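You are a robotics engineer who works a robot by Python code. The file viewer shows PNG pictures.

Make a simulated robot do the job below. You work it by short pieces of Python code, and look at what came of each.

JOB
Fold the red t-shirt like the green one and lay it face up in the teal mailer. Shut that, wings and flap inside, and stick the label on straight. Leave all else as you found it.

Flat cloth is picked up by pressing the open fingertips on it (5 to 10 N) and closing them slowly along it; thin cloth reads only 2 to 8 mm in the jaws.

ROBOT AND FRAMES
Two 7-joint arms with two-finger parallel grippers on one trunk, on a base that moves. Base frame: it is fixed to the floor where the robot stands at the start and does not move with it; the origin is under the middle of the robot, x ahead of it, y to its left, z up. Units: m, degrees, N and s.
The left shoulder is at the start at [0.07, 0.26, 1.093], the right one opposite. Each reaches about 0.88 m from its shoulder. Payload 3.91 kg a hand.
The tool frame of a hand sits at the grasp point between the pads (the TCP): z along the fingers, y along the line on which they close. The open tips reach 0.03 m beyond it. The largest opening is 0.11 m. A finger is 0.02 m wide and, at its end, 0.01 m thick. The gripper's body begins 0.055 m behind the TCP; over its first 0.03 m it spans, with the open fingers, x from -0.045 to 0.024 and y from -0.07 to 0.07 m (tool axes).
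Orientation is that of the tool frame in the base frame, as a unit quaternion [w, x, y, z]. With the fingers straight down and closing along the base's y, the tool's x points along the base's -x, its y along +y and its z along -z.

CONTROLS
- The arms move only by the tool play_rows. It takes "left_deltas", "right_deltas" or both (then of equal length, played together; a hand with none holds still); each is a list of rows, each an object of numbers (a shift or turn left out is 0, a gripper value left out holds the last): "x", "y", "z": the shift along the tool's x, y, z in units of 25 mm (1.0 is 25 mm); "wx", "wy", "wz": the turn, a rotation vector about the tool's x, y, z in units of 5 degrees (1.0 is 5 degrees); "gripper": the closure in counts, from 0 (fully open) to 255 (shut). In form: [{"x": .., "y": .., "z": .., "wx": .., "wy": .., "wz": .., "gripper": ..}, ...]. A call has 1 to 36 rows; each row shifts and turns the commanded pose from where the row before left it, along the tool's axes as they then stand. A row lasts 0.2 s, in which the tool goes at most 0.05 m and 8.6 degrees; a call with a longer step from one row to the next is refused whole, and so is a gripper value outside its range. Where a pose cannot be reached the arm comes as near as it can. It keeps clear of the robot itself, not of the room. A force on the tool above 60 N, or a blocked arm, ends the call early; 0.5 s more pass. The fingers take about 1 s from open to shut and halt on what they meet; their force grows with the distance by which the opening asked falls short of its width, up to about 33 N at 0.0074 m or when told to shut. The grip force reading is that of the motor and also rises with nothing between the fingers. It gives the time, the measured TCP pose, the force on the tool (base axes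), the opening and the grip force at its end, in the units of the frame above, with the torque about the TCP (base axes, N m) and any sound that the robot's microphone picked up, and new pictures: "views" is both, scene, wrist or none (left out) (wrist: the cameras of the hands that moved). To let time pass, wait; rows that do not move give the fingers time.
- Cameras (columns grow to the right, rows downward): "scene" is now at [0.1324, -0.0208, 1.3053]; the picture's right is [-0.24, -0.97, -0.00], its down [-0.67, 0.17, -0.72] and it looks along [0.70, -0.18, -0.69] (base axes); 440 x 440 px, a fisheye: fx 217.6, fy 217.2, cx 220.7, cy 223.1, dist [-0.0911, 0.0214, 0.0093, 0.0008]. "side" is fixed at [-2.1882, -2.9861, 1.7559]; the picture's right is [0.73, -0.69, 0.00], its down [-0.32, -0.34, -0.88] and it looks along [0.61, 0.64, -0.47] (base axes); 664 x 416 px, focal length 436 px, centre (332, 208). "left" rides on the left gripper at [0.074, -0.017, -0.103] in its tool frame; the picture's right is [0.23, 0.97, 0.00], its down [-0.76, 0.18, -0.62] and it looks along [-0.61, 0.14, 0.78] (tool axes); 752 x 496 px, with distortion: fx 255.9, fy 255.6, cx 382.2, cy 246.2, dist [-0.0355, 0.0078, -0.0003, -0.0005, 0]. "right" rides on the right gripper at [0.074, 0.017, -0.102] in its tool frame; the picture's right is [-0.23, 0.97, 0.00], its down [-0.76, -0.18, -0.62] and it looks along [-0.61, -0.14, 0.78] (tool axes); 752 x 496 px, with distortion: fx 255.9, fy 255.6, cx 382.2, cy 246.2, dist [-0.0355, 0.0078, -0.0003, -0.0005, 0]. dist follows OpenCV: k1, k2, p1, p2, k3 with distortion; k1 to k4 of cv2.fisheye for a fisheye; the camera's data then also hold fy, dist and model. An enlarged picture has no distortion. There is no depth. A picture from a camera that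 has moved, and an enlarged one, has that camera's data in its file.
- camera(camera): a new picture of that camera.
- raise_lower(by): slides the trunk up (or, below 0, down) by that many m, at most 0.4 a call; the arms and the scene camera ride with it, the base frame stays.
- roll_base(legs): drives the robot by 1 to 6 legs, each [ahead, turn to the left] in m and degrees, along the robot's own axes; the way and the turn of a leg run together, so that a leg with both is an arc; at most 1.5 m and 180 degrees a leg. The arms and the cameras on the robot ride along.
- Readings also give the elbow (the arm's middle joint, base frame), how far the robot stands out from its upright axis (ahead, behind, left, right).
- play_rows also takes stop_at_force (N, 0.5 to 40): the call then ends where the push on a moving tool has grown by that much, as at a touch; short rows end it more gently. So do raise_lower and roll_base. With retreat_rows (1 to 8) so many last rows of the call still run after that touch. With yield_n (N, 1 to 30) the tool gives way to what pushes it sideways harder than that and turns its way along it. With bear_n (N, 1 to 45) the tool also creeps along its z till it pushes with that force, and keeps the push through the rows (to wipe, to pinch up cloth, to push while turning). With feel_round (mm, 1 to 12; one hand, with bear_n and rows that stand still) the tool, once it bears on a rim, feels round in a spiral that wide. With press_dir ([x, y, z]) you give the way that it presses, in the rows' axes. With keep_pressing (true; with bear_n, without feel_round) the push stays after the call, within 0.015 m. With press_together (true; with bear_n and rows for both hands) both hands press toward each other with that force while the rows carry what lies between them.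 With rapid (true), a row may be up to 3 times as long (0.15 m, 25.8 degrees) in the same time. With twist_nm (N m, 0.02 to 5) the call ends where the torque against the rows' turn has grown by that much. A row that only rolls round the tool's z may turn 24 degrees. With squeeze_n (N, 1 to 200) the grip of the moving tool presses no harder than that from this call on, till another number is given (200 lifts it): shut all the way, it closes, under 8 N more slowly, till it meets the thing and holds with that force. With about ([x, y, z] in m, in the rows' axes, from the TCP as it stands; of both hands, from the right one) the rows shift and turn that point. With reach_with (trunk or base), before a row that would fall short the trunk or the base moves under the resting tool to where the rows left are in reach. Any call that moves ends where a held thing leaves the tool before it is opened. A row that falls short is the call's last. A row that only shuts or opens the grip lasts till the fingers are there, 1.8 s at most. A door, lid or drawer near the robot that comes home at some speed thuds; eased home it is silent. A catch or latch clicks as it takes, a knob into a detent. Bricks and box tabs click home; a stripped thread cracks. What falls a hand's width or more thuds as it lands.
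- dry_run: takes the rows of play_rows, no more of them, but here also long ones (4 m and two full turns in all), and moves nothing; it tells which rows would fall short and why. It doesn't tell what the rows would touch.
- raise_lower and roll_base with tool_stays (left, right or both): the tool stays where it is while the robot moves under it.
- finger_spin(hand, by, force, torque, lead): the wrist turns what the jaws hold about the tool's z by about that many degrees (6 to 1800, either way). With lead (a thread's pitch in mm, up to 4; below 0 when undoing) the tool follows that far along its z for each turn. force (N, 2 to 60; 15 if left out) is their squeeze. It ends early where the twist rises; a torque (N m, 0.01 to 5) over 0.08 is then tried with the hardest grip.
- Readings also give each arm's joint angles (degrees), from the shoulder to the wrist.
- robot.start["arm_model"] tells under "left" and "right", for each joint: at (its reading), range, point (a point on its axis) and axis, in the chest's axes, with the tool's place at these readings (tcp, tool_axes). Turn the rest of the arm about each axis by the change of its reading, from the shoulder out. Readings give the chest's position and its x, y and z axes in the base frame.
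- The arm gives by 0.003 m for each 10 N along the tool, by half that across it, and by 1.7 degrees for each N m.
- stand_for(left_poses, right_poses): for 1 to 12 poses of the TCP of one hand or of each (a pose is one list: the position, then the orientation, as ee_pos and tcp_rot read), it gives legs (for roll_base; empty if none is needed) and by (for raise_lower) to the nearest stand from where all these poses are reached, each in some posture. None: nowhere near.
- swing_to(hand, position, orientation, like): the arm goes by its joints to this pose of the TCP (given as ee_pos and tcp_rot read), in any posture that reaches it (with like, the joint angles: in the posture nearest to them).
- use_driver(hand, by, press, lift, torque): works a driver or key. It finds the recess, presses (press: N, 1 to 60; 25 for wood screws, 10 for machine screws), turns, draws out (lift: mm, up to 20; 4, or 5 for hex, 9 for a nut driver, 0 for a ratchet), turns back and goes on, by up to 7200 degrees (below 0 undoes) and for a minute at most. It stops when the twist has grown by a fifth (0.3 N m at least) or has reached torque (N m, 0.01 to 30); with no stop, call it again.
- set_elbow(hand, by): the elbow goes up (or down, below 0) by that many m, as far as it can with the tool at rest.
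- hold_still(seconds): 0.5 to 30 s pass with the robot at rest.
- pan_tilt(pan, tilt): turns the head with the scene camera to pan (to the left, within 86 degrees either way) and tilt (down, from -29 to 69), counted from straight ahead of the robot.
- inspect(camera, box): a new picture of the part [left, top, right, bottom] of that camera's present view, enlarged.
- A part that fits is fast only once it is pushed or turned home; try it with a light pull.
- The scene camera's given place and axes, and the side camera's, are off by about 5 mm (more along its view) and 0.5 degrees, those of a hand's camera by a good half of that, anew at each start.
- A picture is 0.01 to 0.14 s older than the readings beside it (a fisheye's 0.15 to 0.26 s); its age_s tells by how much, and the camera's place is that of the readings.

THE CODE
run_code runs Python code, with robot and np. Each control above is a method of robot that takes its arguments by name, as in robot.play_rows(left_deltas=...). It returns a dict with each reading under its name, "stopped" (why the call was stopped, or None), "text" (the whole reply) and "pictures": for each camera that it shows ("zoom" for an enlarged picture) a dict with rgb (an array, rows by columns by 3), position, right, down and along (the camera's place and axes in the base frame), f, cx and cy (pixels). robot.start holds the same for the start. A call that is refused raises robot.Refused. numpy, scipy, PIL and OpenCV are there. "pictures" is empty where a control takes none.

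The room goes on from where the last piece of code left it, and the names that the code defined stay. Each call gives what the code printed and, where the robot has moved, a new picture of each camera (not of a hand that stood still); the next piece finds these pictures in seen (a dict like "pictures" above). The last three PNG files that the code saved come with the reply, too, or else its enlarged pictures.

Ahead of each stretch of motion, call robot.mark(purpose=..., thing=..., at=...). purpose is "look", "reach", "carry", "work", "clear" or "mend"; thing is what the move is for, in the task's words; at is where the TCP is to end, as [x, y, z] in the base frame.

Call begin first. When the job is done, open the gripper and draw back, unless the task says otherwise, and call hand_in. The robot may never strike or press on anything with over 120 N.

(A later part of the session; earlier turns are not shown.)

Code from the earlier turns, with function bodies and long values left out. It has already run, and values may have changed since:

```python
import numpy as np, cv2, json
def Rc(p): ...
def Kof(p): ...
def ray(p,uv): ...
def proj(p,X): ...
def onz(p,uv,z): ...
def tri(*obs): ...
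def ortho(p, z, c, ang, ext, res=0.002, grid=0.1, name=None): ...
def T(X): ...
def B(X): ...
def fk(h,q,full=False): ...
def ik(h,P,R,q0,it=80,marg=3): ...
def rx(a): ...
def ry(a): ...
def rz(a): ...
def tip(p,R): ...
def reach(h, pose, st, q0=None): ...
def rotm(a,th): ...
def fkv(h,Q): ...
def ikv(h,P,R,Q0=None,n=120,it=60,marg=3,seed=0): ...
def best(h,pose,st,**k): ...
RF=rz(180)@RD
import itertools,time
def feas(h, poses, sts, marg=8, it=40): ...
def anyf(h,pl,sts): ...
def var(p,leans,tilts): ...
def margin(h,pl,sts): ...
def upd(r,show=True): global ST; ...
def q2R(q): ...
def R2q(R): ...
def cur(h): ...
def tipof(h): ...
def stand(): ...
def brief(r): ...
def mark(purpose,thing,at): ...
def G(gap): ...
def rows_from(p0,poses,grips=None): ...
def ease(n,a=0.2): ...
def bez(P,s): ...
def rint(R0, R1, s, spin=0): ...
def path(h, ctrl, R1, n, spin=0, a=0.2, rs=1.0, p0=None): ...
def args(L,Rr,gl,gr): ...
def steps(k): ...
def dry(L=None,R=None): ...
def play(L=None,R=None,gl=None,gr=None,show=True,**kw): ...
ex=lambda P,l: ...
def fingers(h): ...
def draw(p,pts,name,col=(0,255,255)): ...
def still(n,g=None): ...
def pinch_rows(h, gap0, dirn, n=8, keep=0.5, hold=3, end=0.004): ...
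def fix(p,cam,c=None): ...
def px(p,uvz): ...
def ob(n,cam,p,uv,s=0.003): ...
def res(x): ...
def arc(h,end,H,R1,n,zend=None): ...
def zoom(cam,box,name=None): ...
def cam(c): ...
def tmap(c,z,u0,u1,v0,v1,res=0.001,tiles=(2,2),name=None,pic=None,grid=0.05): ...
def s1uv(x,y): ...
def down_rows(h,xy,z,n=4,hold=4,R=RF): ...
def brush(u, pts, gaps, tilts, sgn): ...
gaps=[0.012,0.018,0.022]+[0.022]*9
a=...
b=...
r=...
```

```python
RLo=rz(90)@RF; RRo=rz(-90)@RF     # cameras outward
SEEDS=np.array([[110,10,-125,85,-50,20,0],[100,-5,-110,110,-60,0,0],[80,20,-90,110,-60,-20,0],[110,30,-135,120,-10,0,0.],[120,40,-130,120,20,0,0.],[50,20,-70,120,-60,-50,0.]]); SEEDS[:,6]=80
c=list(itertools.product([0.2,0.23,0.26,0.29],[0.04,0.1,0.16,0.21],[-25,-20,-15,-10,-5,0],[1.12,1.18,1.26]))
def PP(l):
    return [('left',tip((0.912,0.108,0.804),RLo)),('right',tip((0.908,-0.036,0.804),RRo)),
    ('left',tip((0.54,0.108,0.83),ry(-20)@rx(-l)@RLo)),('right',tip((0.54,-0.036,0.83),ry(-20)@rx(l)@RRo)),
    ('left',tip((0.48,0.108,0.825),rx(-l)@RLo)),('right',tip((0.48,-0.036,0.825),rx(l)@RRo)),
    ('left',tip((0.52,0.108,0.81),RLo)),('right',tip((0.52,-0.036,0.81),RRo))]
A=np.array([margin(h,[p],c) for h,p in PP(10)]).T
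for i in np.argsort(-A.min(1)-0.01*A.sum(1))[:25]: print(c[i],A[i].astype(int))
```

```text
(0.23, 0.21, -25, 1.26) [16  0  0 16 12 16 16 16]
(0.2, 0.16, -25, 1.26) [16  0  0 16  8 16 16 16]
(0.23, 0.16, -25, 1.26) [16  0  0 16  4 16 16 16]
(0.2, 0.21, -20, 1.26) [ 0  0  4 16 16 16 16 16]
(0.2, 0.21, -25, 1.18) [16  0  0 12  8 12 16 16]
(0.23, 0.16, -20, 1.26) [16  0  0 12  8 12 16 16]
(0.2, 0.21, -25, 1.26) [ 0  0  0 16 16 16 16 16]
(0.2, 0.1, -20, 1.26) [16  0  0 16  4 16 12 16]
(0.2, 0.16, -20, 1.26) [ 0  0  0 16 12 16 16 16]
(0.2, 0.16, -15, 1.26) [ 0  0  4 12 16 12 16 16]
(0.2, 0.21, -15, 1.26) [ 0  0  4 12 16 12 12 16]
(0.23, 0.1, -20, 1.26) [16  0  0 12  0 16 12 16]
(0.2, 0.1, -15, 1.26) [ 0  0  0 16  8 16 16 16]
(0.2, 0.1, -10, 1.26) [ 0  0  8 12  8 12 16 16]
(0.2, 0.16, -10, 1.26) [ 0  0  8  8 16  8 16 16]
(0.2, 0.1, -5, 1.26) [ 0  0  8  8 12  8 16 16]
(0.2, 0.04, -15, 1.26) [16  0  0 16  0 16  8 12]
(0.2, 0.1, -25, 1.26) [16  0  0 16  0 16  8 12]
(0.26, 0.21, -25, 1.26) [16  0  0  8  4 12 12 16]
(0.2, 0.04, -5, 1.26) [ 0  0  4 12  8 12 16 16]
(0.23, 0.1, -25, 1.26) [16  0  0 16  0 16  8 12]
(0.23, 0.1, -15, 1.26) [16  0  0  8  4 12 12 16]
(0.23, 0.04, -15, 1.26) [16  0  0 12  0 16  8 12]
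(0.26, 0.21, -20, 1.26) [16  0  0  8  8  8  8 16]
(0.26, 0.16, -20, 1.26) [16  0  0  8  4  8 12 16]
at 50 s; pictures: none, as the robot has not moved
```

```python
st=stand()
def after(s,ahead,turn):
    h0=np.radians(s[2]); t=np.radians(turn); ch=ahead*(np.sinc(t/2/np.pi))
    return (s[0]+ch*np.cos(h0+t/2),s[1]+ch*np.sin(h0+t/2),s[2]+turn,s[3])
far=[('left',tip((0.912,0.108,0.804),RLo)),('right',tip((0.908,-0.036,0.804),RRo))]
mid=lambda u,t,l:[('left',tip((u,0.108,0.85),ry(-t)@rx(-l)@RLo)),('right',tip((u,-0.036,0.85),ry(-t)@rx(l)@RRo))]
cA=[after(st,f,hd-st[2]) for f in(0.03,0.06,0.09,0.12) for hd in(-22,-17,-12,-7)]
A=np.array([margin(h,[p],cA) for h,p in far+mid(0.72,15,5)+mid(0.66,15,5)]).T
for s,a in zip(cA,A): print(np.round(s,3),a.astype(int))
sA=after(st,0.09,-14-st[2])
cB=[after(sA,-f,t) for f in(0.12,0.16,0.2,0.24) for t in(-10,-5,0,5)]
A=np.array([margin(h,[p],cB) for h,p in mid(0.70,15,5)+PP(8)[2:]]).T
print()
for s,a in zip(cB,A): print(np.round(s,3),a.astype(int))
```

```text
[  0.286   0.193 -22.      1.177] [16  0 16 16 12 16]
[  0.287   0.194 -17.      1.177] [16  4 16 16 12 12]
[  0.287   0.196 -12.      1.177] [12 16 16 16 12  8]
[ 0.288  0.197 -7.     1.177] [ 0 16 12 12  8  0]
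[  0.311   0.177 -22.      1.177] [16  0 12 16  4 12]
[  0.312   0.179 -17.      1.177] [16 12 16 16  8  8]
[  0.314   0.182 -12.      1.177] [16 16 16 12  8  0]
[ 0.314  0.184 -7.     1.177] [ 8 16 12  8  8  0]
[  0.336   0.161 -22.      1.177] [16  4  4 16  0  8]
[  0.338   0.164 -17.      1.177] [16 16 12 12  4  4]
[  0.34    0.168 -12.      1.177] [16 16 12  8  4  0]
[ 0.341  0.171 -7.     1.177] [16 16 12  4  4  0]
[  0.361   0.144 -22.      1.177] [16  8  0 16  0  4]
[  0.363   0.149 -17.      1.177] [16 16  4  8  0  0]
[  0.366   0.154 -12.      1.177] [16 16  8  4  0  0]
[ 0.368  0.158 -7.     1.177] [16 16  8  0  0  0]

[  0.226   0.205 -24.      1.177] [16 16  0  4  4  8 16 16]
[  0.224   0.2   -19.      1.177] [16 16  0  0  8  4 12 12]
[  0.223   0.195 -14.      1.177] [16 16  0  0 12  0 12  8]
[ 0.221  0.19  -9.     1.177] [16 16  0  0  8  0  8  4]
[  0.188   0.218 -24.      1.177] [16 16  0 12 12 16 16 16]
[  0.186   0.212 -19.      1.177] [16 16  8  8 12  8 16 16]
[  0.184   0.205 -14.      1.177] [16 16  4  4 16  4 12 16]
[ 0.182  0.198 -9.     1.177] [16 16  4  0 12  0 12 12]
[  0.15    0.231 -24.      1.177] [16 16 12 16 16 16 16 16]
[  0.147   0.223 -19.      1.177] [16 16 12 16 16 16 16 16]
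[  0.145   0.215 -14.      1.177] [16 16 12 12 16 12 16 16]
[ 0.143  0.206 -9.     1.177] [16 16  8  8 16  8 12 16]
[  0.112   0.244 -24.      1.177] [16 16 16 16 16 16 16 16]
[  0.109   0.234 -19.      1.177] [16 16 16 16 16 16 16 16]
[  0.106   0.224 -14.      1.177] [16 16 12 16 16 16 16 16]
[ 0.104  0.214 -9.     1.177] [16 16 12 16 16 16 12 16]
at 50 s; pictures: none, as the robot has not moved
```

```python
mark('reach','red t-shirt, both shoulder corners',(0.91,0.108,0.868))
r=upd(robot.roll_base(legs=[[0.04,32.5]],tool_stays='both'))
a=path('left',[(0.86,0.125,0.87),(0.91,0.108,0.865),(0.91,0.108,0.838)],RLo,16); b=path('right',[(0.65,-0.03,0.88),(0.90,-0.04,0.88),(0.905,-0.036,0.838)],RRo,16,rs=0.85)
r=dry(a+[tip((0.912,0.108,0.803),RLo)],b+[tip((0.908,-0.036,0.803),RRo)])
if 'every row' in r['text']:
    r=play(a,b,gl=G(0.032),gr=G(0.032))
    m=tmap('scene',0.808,0.42,1.0,-0.2,0.24,res=0.0008,name='a.png',tiles=(3,2))
```

```text
t 54.4 stopped: None | stand [  0.286   0.194 -20.532   1.177]
  left tip [0.817  0.1292 0.85  ] z [ 0.    0.01 -1.  ] x [ 1. -0.  0.] F [ 0.1 -0.   0. ] gap 0.0216 gf 0.1 q [98, 16, -110, 97, -72, 5, 11]
  right tip [0.5124 0.0463 0.8488] z [ 0.   -0.01 -1.  ] x [ 1. -0.  0.] F [0.2 0.  0.3] gap 0.0219 gf 0.1 q [99, -7, -108, 142, -71, -9, 35]
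{'left_deltas': (np.float64(0.035), np.float64(6.6), 17), 'right_deltas': (np.float64(0.035), np.float64(7.7), 17)}
right hand would fall short: row 17 (row 17: joint 2, 3 at its end (1 is at the shoulder); short by 0.036 m and 0.0 degrees; another posture of the arm reaches the last pose; with reach_with the robot looks for a place from which the rows are in reach)
at 54 s; pictures: scene, left, side
```

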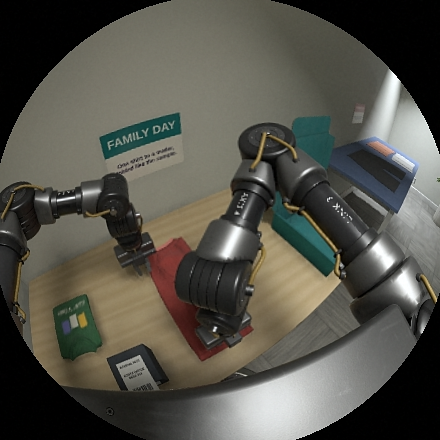

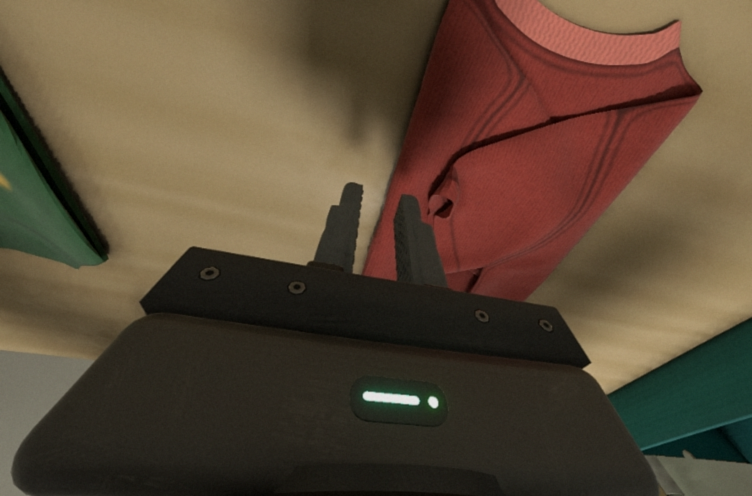

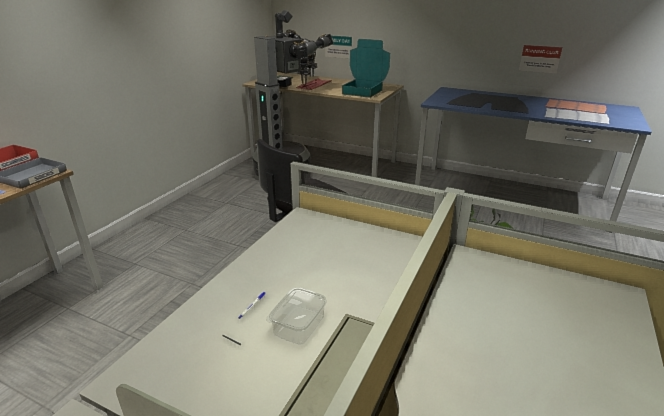

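```python
a=path('left',[(0.86,0.125,0.87),(0.905,0.108,0.865),(0.905,0.108,0.842)],RLo,16); b=path('right',[(0.65,-0.03,0.88),(0.89,-0.04,0.88),(0.895,-0.038,0.842)],RRo,16,rs=0.85)
r=dry(a,b)
if 'every row' in r['text']:
    r=play(a,b,gl=G(0.032),gr=G(0.032))
    r=upd(robot.roll_base(legs=[[0.012,8.5]],tool_stays='both'))
    dry([tip((0.912,0.108,0.803),RLo)],[tip((0.908,-0.036,0.803),RRo)])
    m=tmap('scene',0.808,0.42,1.0,-0.2,0.24,res=0.0008,name='a.png',tiles=(3,2))
    m=tmap('left',0.808,0.8,1.0,-0.1,0.2,res=0.0004,name='b.png',tiles=(1,2),grid=0.02)
    m=tmap('right',0.808,0.8,1.0,-0.1,0.2,res=0.0004,name='c.png',tiles=(1,2),grid=0.02)
```

```text
{'left_deltas': (np.float64(0.007), np.float64(6.6), 16), 'right_deltas': (np.float64(0.029), np.float64(7.7), 16)}
every row is in reach
t 58.3 stopped: None | stand [  0.286   0.194 -20.549   1.176]
  left tip [0.9052 0.1082 0.8418] z [-0. -0. -1.] x [-0.  1. -0.] F [0.1 0.3 0.3] gap 0.0315 gf 0.1 q [96, 10, -112, 70, -72, 12, 81]
  right tip [ 0.8948 -0.0387  0.8417] z [-0.  0. -1.] x [-0. -1. -0.] F [ 0.1 -0.   0. ] gap 0.0318 gf 0.0 q [92, -21, -140, 27, -64, 45, 38]
t 60.7 stopped: None | stand [  0.298   0.191 -12.227   1.176]
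  left tip [0.905  0.1062 0.8417] z [-0. -0. -1.] x [ 0.  1. -0.] F [-0.2 -0.2  0.1] gap 0.0315 gf 0.2 q [95, -3, -113, 57, -72, 16, 74]
  right tip [ 0.8946 -0.04    0.8422] z [ 0.  0. -1.] x [-0. -1. -0.] F [-0.3 -0.1  0.1] gap 0.0318 gf 0.0 q [96, 2, -116, 57, -70, 18, 46]
{'left_deltas': (np.float64(0.039), np.float64(0.2), 1), 'right_deltas': (np.float64(0.042), np.float64(0.2), 1)}
every row is in reach
at 61 s; pictures: scene, right, left, side, a.png, b.png, c.png
```

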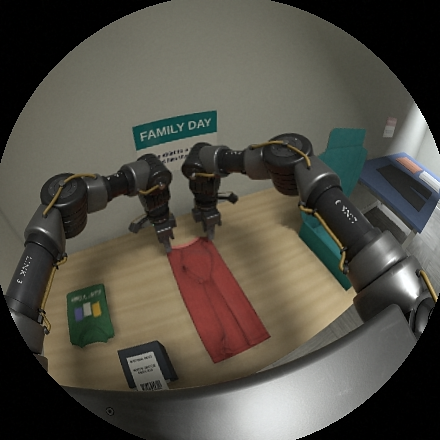

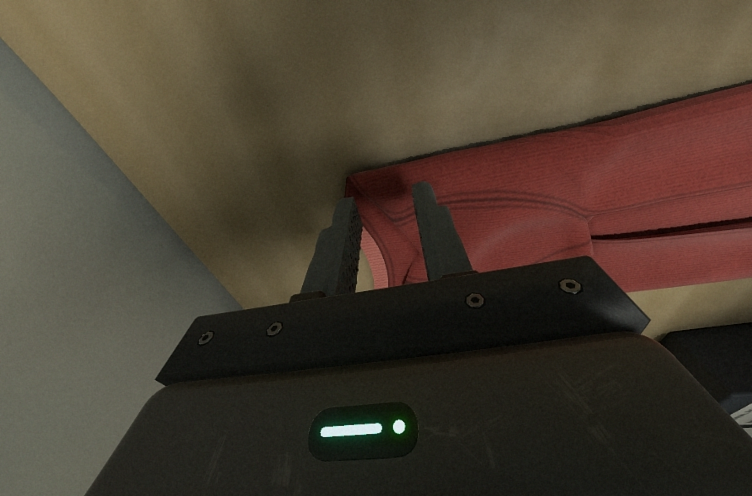

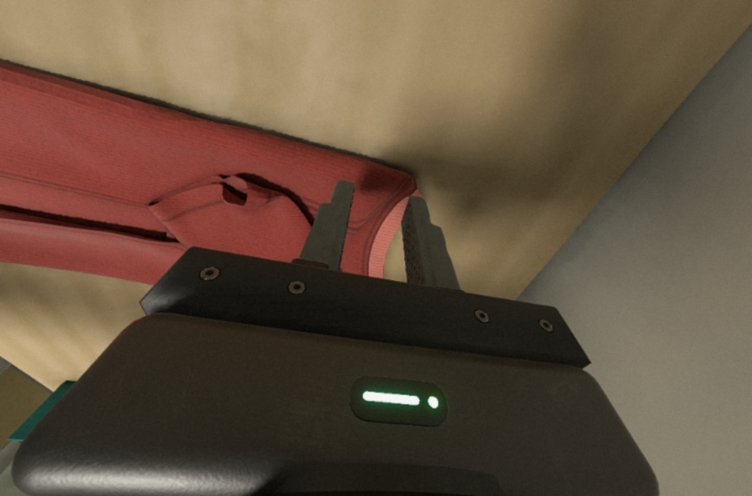

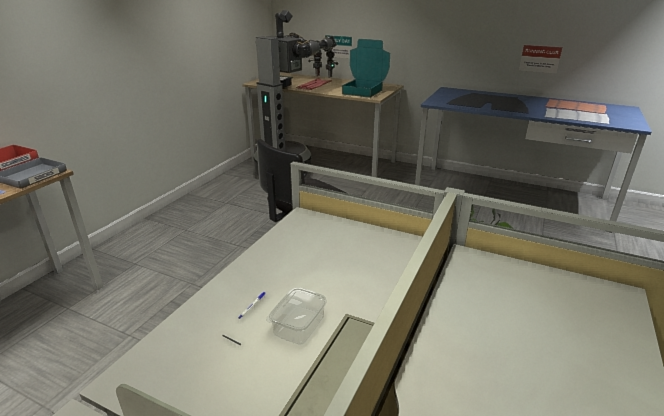

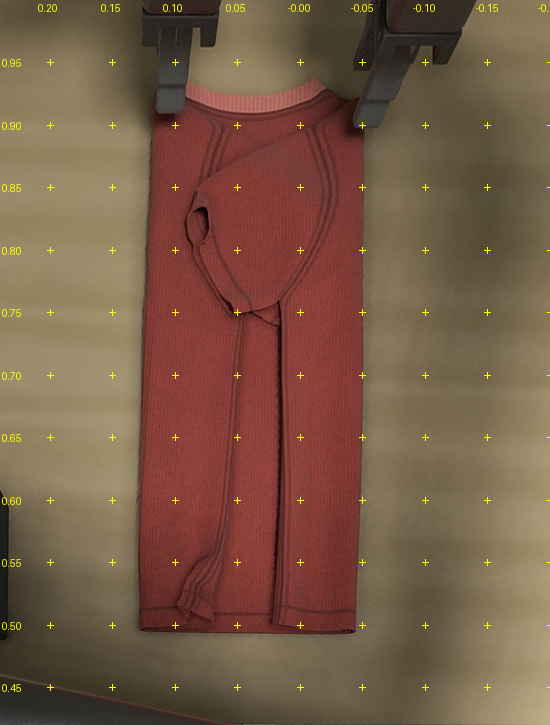

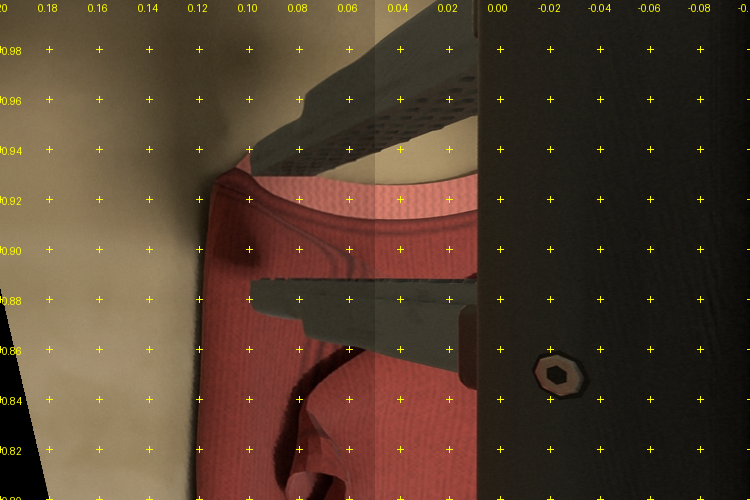

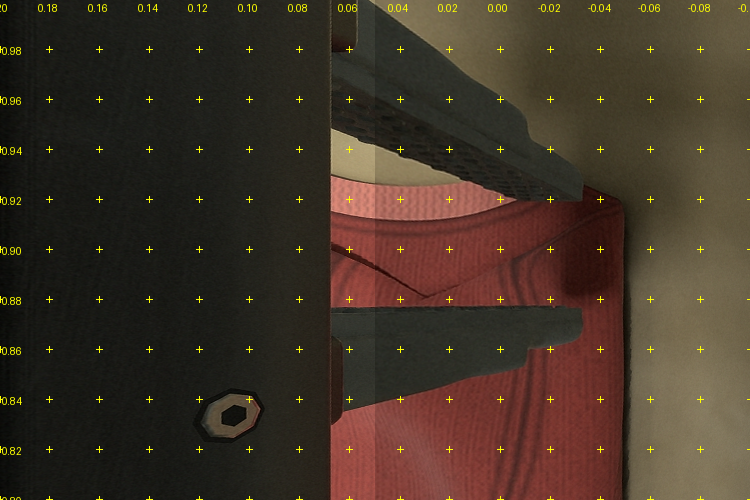

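```python
mark('work','red t-shirt: pinch both shoulder corners',(0.894,0.104,0.834))
a=down_rows('left',(0.907,0.104),0.813,R=ry(3)@RLo,hold=5)+pinch_rows('left',0.0315,(-1,0,0),n=6)
b=down_rows('right',(0.900,-0.037),0.813,R=ry(3)@RRo,hold=5)+pinch_rows('right',0.0318,(-1,0,0),n=6)
r=upd(robot.play_rows(left_deltas=a,right_deltas=b,bear_n=8))
zl=zoom('left',[280,100,480,260],'a.png'); zr=zoom('right',[280,120,480,280],'b.png'); zoom('scene',[155,220,225,275],'c.png');
```

```text
t 64.5 stopped: None | stand [  0.297   0.191 -12.232   1.176]
  left tip [0.8936 0.1033 0.804 ] z [-0.05 -0.   -1.  ] x [-0.  1. -0.] F [ 1.8 -0.8  6.4] gap 0.0042 gf 20.0 q [90, -5, -114, 52, -71, 18, 72]
  right tip [ 0.8864 -0.0364  0.8038] z [-0.05  0.   -1.  ] x [-0. -1. -0.] F [0.9 1.6 7.6] gap 0.0048 gf 22.2 q [91, -1, -118, 51, -70, 20, 43]
at 65 s; pictures: scene, right, left, side, a.png, b.png, c.png
```

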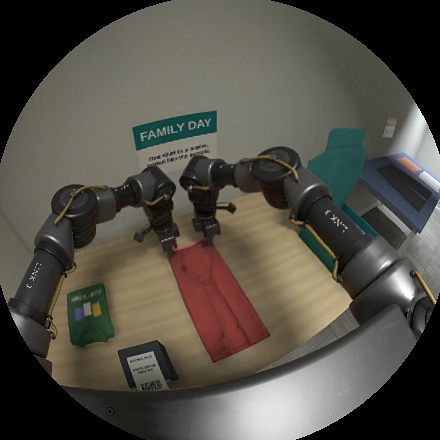

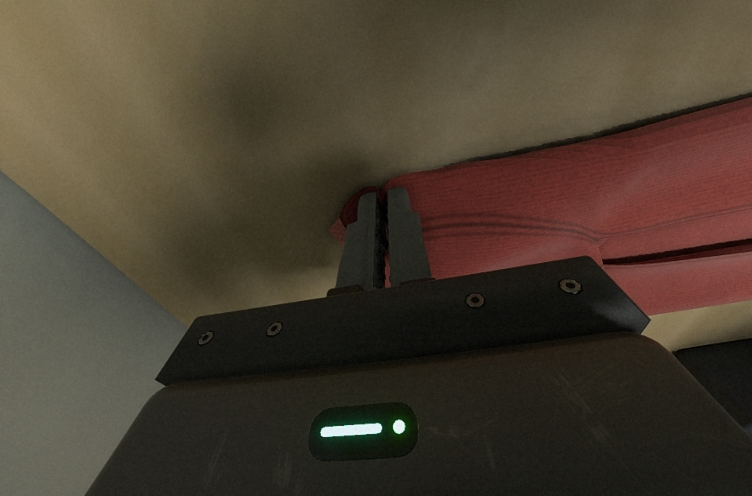

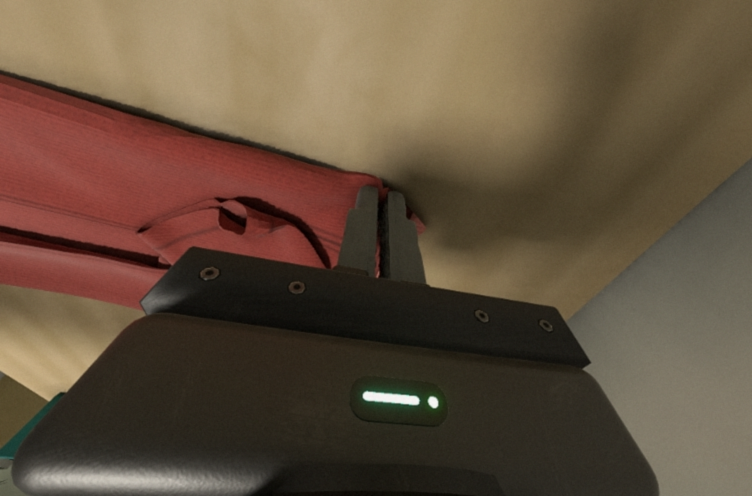

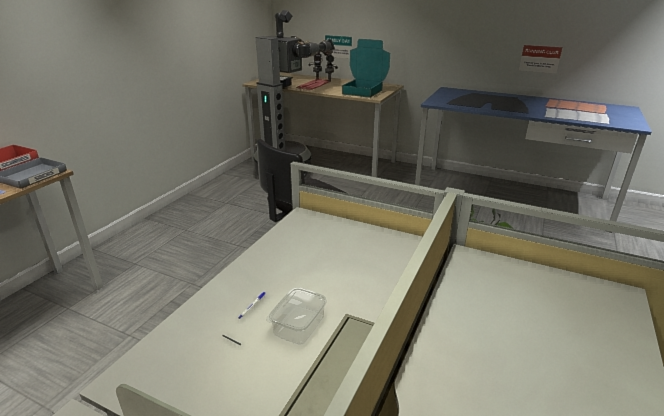

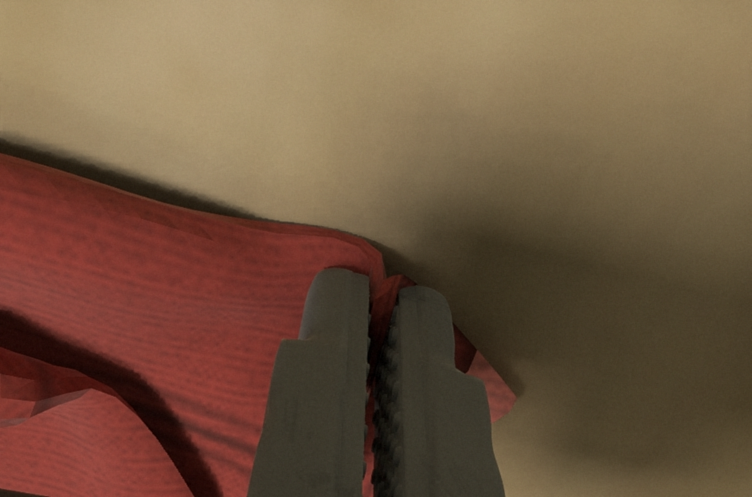

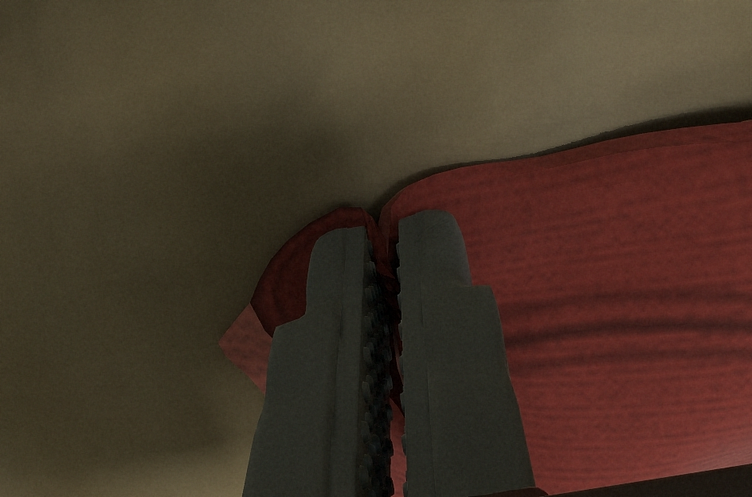

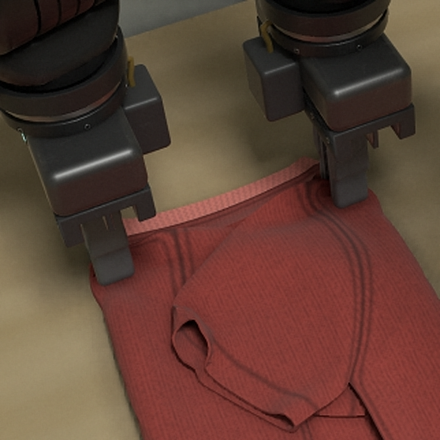

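```python
mark('work','red t-shirt: fold the top half over to the hem',(0.535,0.112,0.85))
pl_,pr_=tipof('left'),tipof('right')
a=path('left',[pl_+[-0.008,0,0.025],pl_+[-0.045,0,0.058],(0.775,0.104,0.860)],ry(-22)@RLo,12,a=0.15)
b=path('right',[pr_+[-0.008,0,0.025],pr_+[-0.045,0,0.058],(0.775,-0.037,0.860)],ry(-22)@RRo,12,a=0.15)
r=dry(a,b)
if 'every row' in r['text']:
    r=play(a,b)
    zoom('left',[150,60,600,300],'a.png'); zoom('right',[150,60,600,300],'b.png'); zoom('side',[285,55,345,100],'c.png')
```

```text
{'left_deltas': (np.float64(0.014), np.float64(2.3), 12), 'right_deltas': (np.float64(0.013), np.float64(2.3), 12)}
every row is in reach
t 67.6 stopped: None | stand [  0.298   0.19  -12.238   1.178]
  left tip [0.7742 0.1042 0.8566] z [ 0.37 -0.   -0.93] x [ 0.  1. -0.] F [-0.1 -0.3  0.5] gap 0.0033 gf 32.9 q [105, -8, -118, 109, -71, -13, 127]
  right tip [ 0.7744 -0.038   0.8573] z [ 0.37 -0.   -0.93] x [ 0. -1.  0.] F [-0.   1.1 -0.1] gap 0.0045 gf 20.4 q [97, 20, -109, 118, -70, -24, 83]
at 68 s; pictures: scene, right, left, side, a.png, b.png, c.png
```

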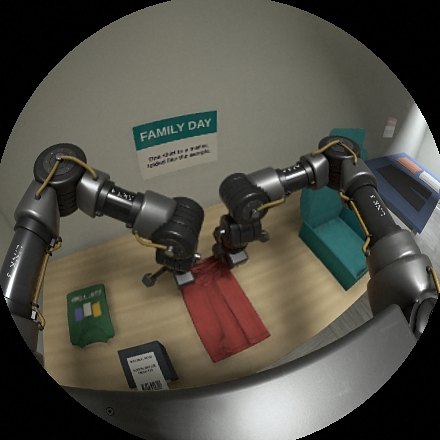

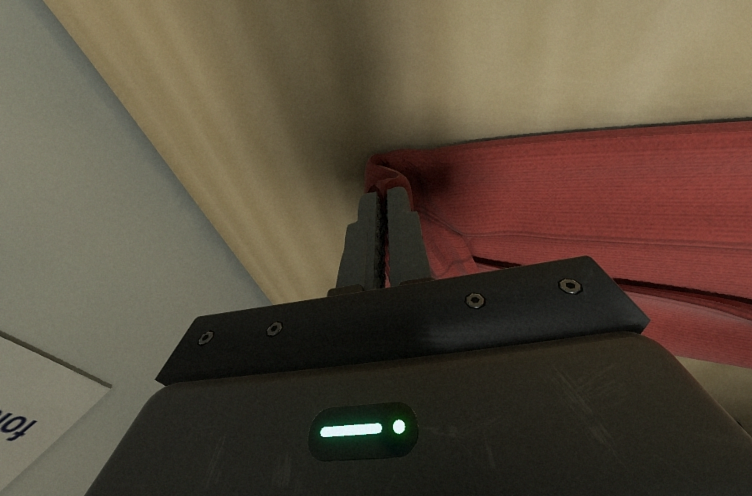

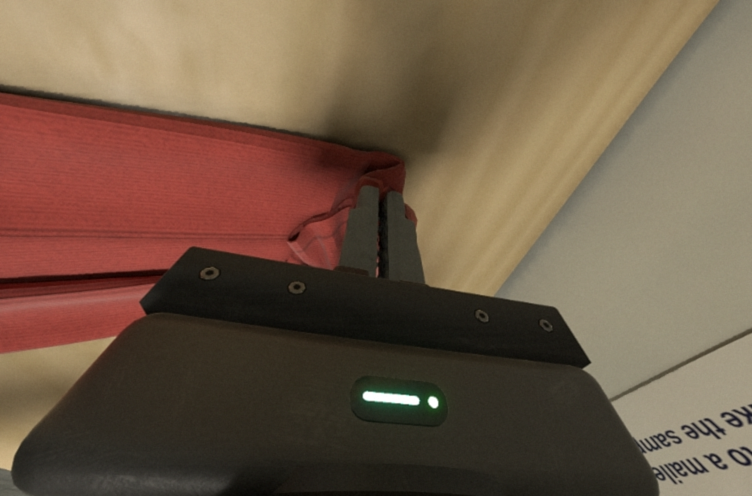

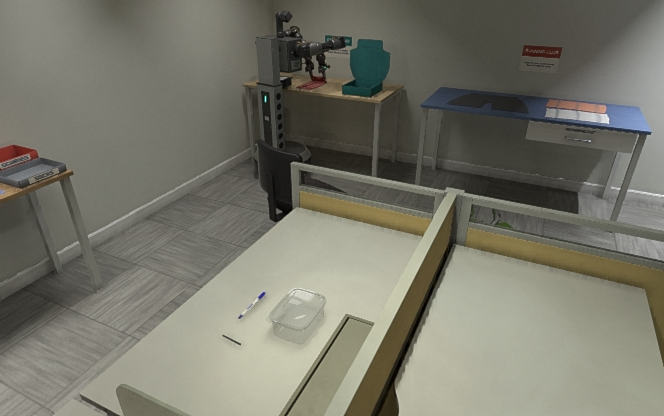

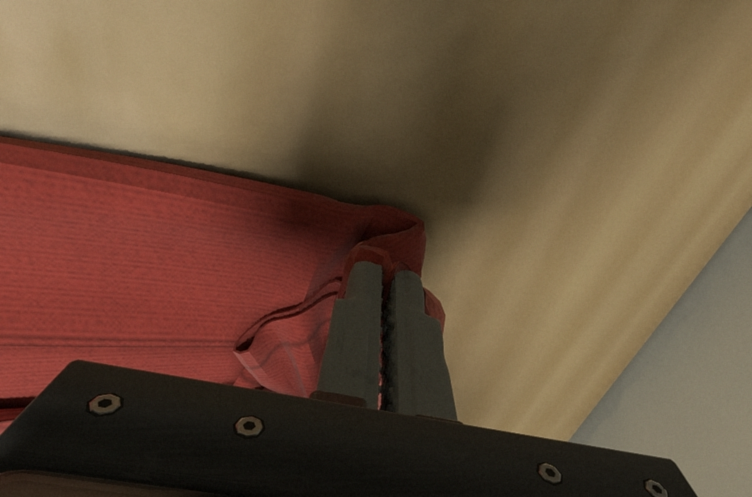

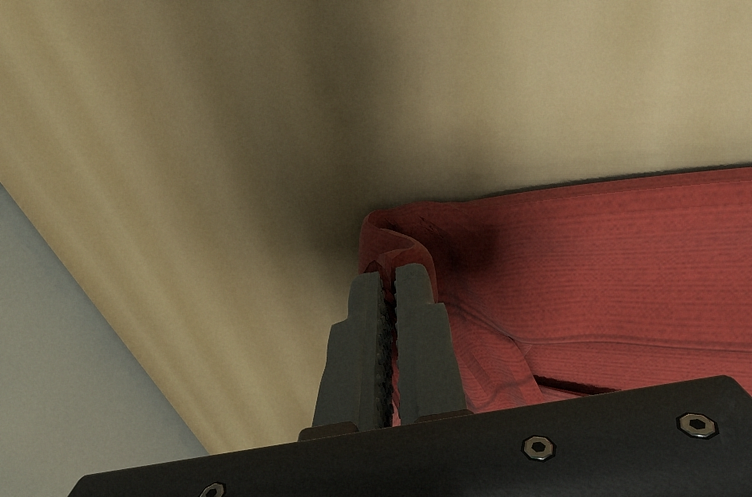

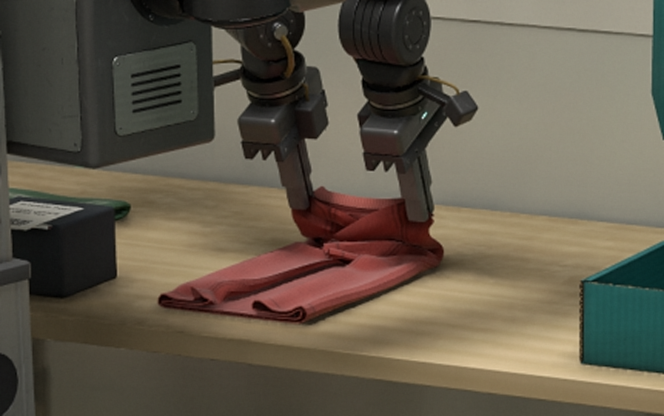

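```python
r=upd(robot.roll_base(legs=[[-0.17,-4.0]]))
m=tmap('scene',0.812,0.42,0.9,-0.2,0.24,res=0.0007,name='a.png',tiles=(2,2))
zoom('left',[250,60,700,300],'b.png'); zoom('side',[285,55,345,100],'c.png');
```

```text
t 69.8 stopped: None | stand [  0.13    0.233 -16.493   1.178]
  left tip [0.5996 0.1119 0.8574] z [ 0.37 -0.03 -0.93] x [ 0.07  1.   -0.  ] F [ 0.2 -0.2  0.1] gap 0.0033 gf 32.8 q [104, -8, -118, 109, -71, -13, 127]
  right tip [ 0.5894 -0.0297  0.8582] z [ 0.37 -0.03 -0.93] x [-0.07 -1.    0.  ] F [0.3 0.7 0.4] gap 0.0045 gf 20.9 q [97, 20, -109, 118, -70, -24, 83]
at 70 s; pictures: scene, right, left, side, a.png, b.png, c.png
```

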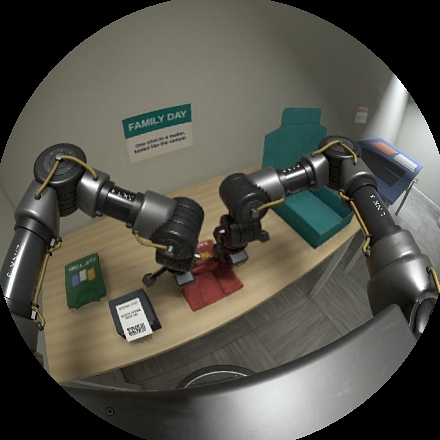

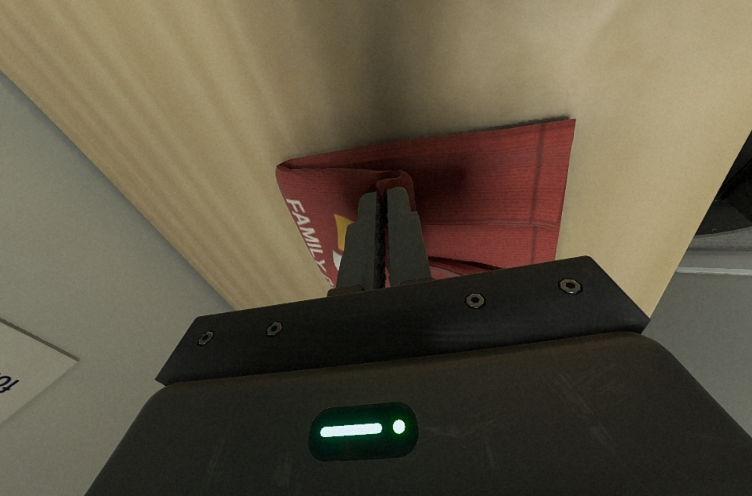

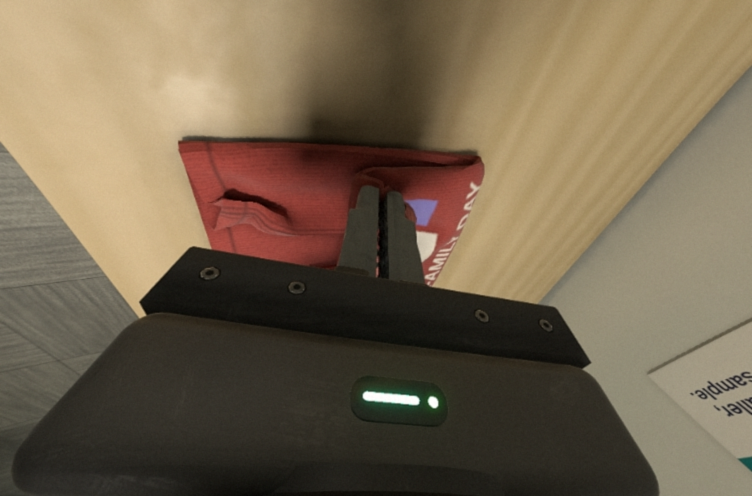

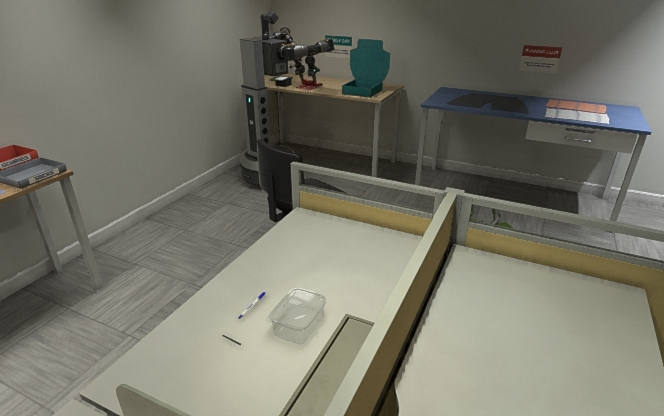

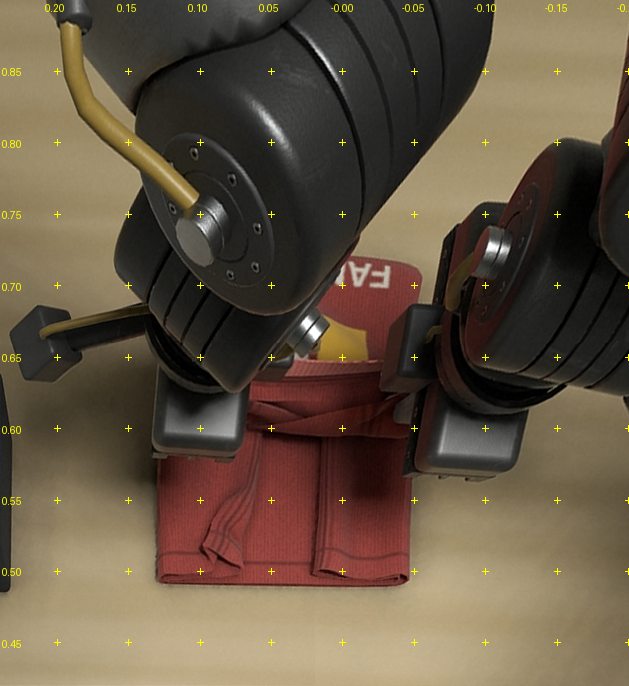

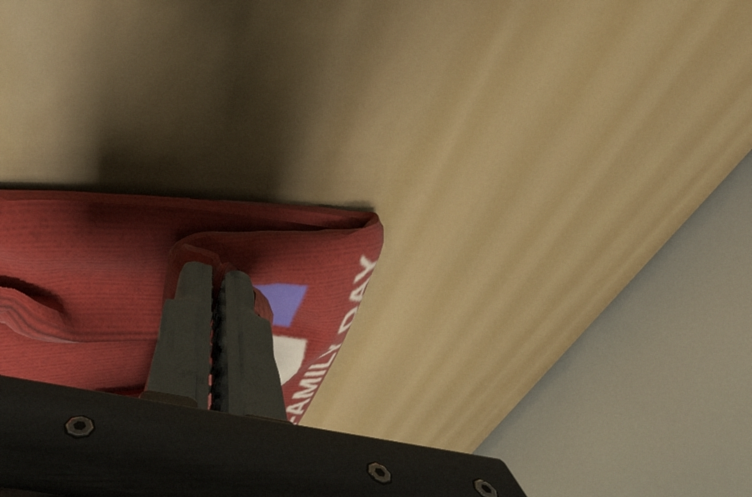

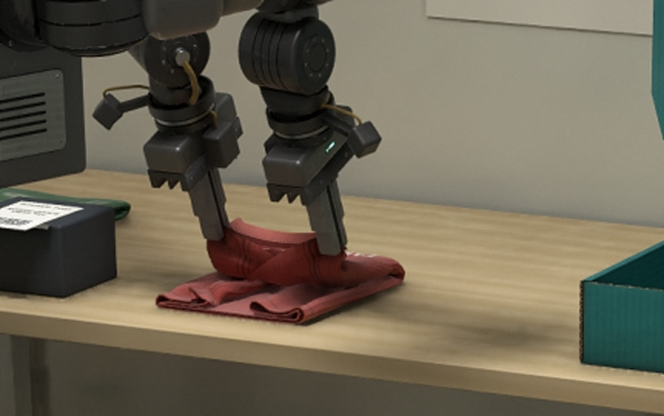

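```python
a=path('left',[(0.555,0.111,0.852),(0.535,0.111,0.828)],ry(-28)@rx(-3)@RLo,9,a=0.2)
b=path('right',[(0.552,-0.0295,0.852),(0.535,-0.0295,0.828)],ry(-28)@rx(3)@RRo,9,a=0.2)
r=dry(a,b)
if 'every row' in r['text']:
    r=play(a,b)
    zoom('left',[250,80,600,280],'a.png'); zoom('right',[170,80,520,280],'b.png'); zoom('side',[285,55,345,100],'c.png')
```

```text
{'left_deltas': (np.float64(0.01), np.float64(0.9), 9), 'right_deltas': (np.float64(0.009), np.float64(1.1), 9)}
every row is in reach
t 72.6 stopped: None | stand [  0.132   0.232 -16.476   1.178]
  left tip [0.5368 0.1107 0.827 ] z [ 0.47 -0.05 -0.88] x [ 0.02  1.   -0.05] F [ 0.4 -0.3  0.3] gap 0.0033 gf 32.9 q [104, -21, -123, 116, -74, -21, 153]
  right tip [ 0.5366 -0.0303  0.8274] z [ 0.47  0.05 -0.88] x [ 0.03 -1.   -0.04] F [0.2 0.6 0.2] gap 0.0045 gf 21.0 q [90, 26, -112, 131, -67, -41, 83]
at 73 s; pictures: scene, right, left, side, a.png, b.png, c.png
```

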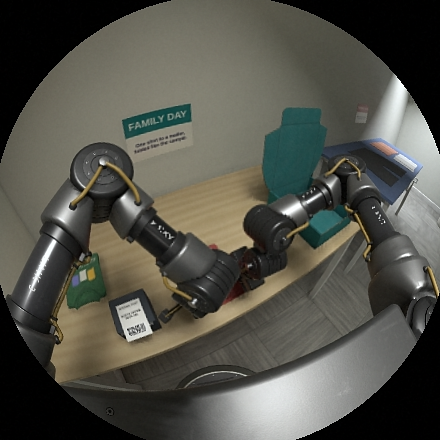

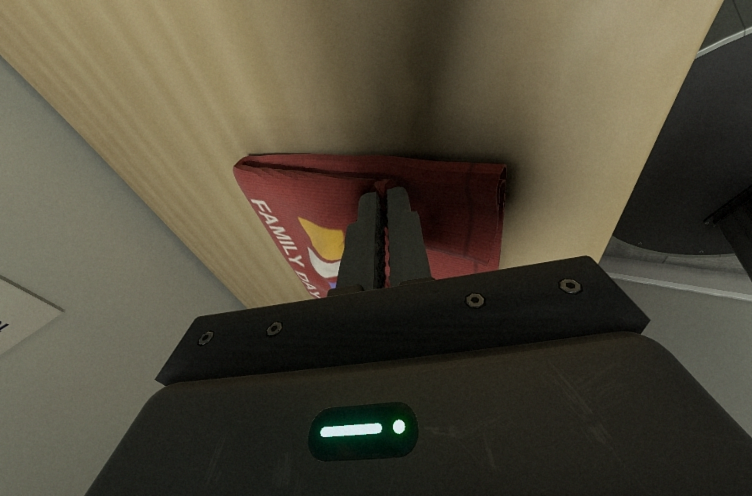

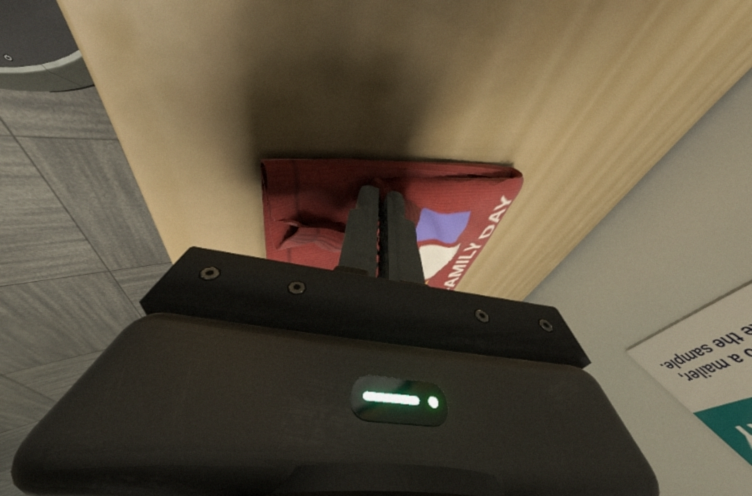

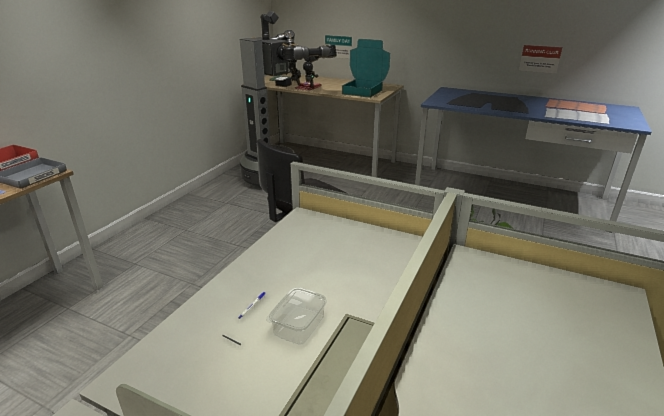

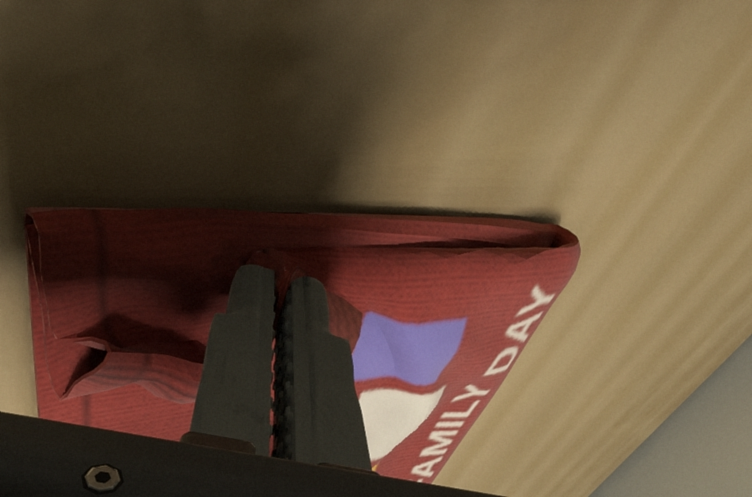

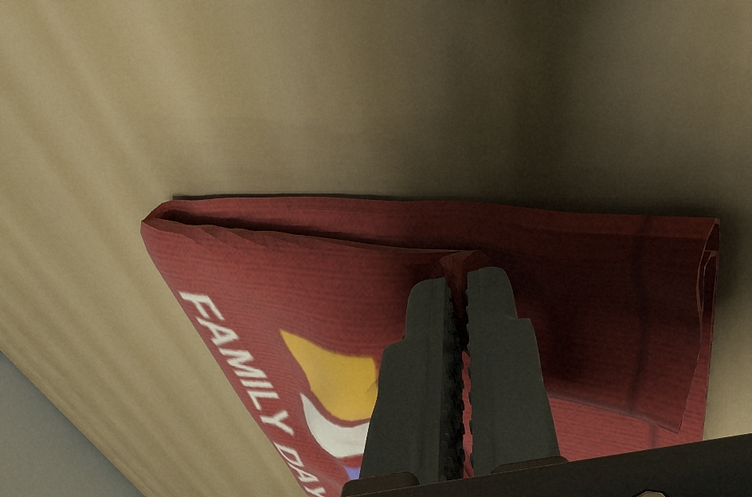

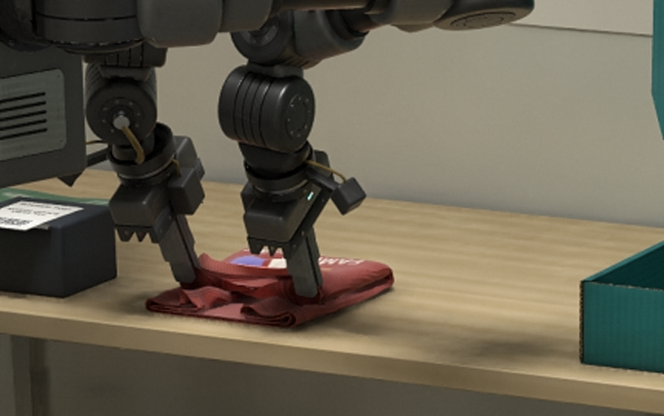

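```python
zl=zoom('left',[250,80,600,280]); zr=zoom('right',[170,80,520,280])
print('hem L',T(onz(zl,[(26,210),(38,415)],0.806)),'fold L',T(onz(zl,[(580,245),(440,478)],0.815)))
print('hem R',T(onz(zr,[(718,220),(705,440)],0.806)),'fold R',T(onz(zr,[(141,222),(300,490)],0.815)))
print('lower edge L',T(onz(zl,[(200,209),(400,214)],0.807)),'upper',T(onz(zl,[(400,248)],0.817)))
print('lower edge R',T(onz(zr,[(560,211),(330,196)],0.807)),'upper',T(onz(zr,[(330,242)],0.817)))
```

```text
hem L [[0.4749 0.1278 0.806 ]
 [0.4734 0.0577 0.806 ]] fold L [[ 0.6937  0.1188  0.815 ]
 [ 0.7076 -0.0496  0.815 ]]
hem R [[ 0.4747 -0.0447  0.806 ]
 [ 0.4722  0.0317  0.806 ]] fold R [[ 0.6918 -0.0476  0.815 ]
 [ 0.7082  0.1409  0.815 ]]
lower edge L [[0.5188 0.1291 0.807 ]
 [0.5919 0.1283 0.807 ]] upper [[0.5879 0.1211 0.817 ]]
lower edge R [[ 0.5129 -0.0476  0.807 ]
 [ 0.591  -0.0532  0.807 ]] upper [[ 0.5887 -0.0422  0.817 ]]
at 73 s; pictures: 195_zoom.png, 196_zoom.png
```

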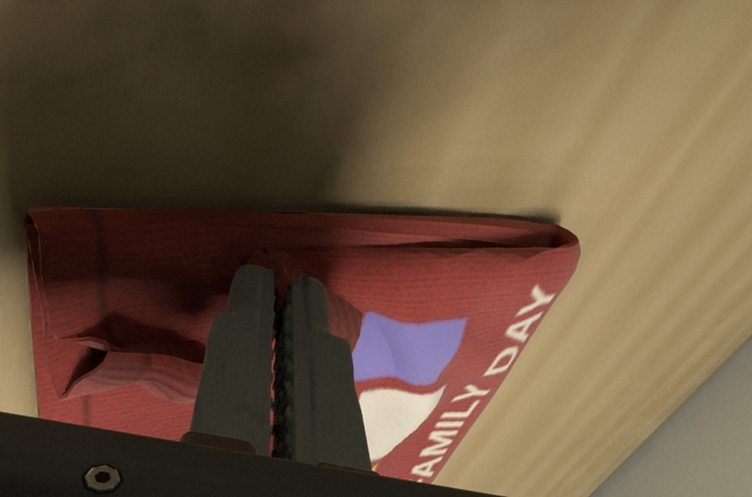

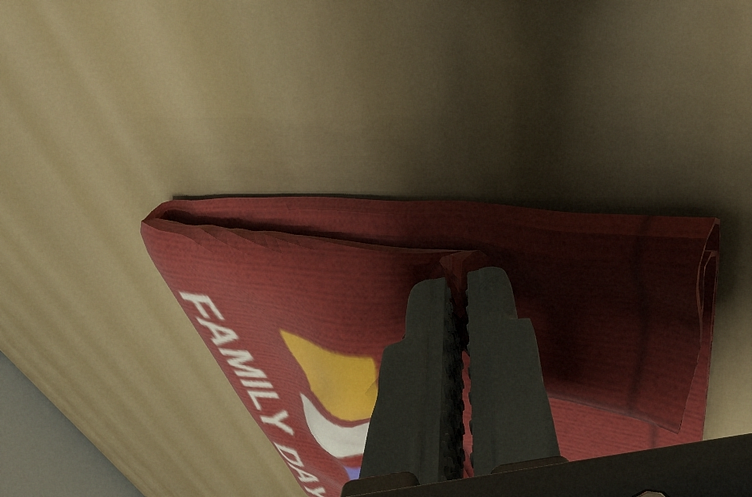

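```python
pts=[(0.540,0.834),(0.546,0.848),(0.551,0.864),(0.552,0.877),(0.547,0.883),(0.540,0.882),(0.534,0.873),(0.528,0.860),(0.522,0.847),(0.517,0.835),(0.515,0.829)]
tl=np.linspace(-27,-20,len(pts))
a=[tip((u,0.111,z),ry(t)@rx(-3)@RLo) for (u,z),t in zip(pts,tl)]; b=[tip((u,-0.031,z),ry(t)@rx(3)@RRo) for (u,z),t in zip(pts,tl)]
r=dry(a+[tip((0.46,0.111,0.83),rx(-3)@RLo)],b+[tip((0.46,-0.031,0.83),rx(3)@RRo)])
mark('work','red t-shirt: lay the shoulders flush with the hem',(0.505,0.111,0.857))
if 'every row' in r['text']:
    r=play(a,b)
    zl=zoom('left',[250,80,600,280],'a.png'); zr=zoom('right',[170,80,520,280],'b.png'); zoom('side',[285,55,345,100],'c.png')
```

```text
{'left_deltas': (np.float64(0.045), np.float64(20.0), 12), 'right_deltas': (np.float64(0.045), np.float64(20.0), 12)}
every row is in reach
t 75.3 stopped: None | stand [  0.132   0.233 -16.476   1.178]
  left tip [0.5148 0.1113 0.8291] z [ 0.35 -0.05 -0.94] x [ 0.02  1.   -0.04] F [-0.2 -0.3  0.6] gap 0.0033 gf 33.0 q [103, -17, -119, 117, -70, -16, 148]
  right tip [ 0.515  -0.0306  0.8289] z [ 0.34  0.06 -0.94] x [ 0.02 -1.   -0.05] F [-0.1  0.5  0.5] gap 0.0045 gf 20.4 q [92, 26, -111, 131, -68, -31, 84]
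at 76 s; pictures: scene, right, left, side, a.png, b.png, c.png
```

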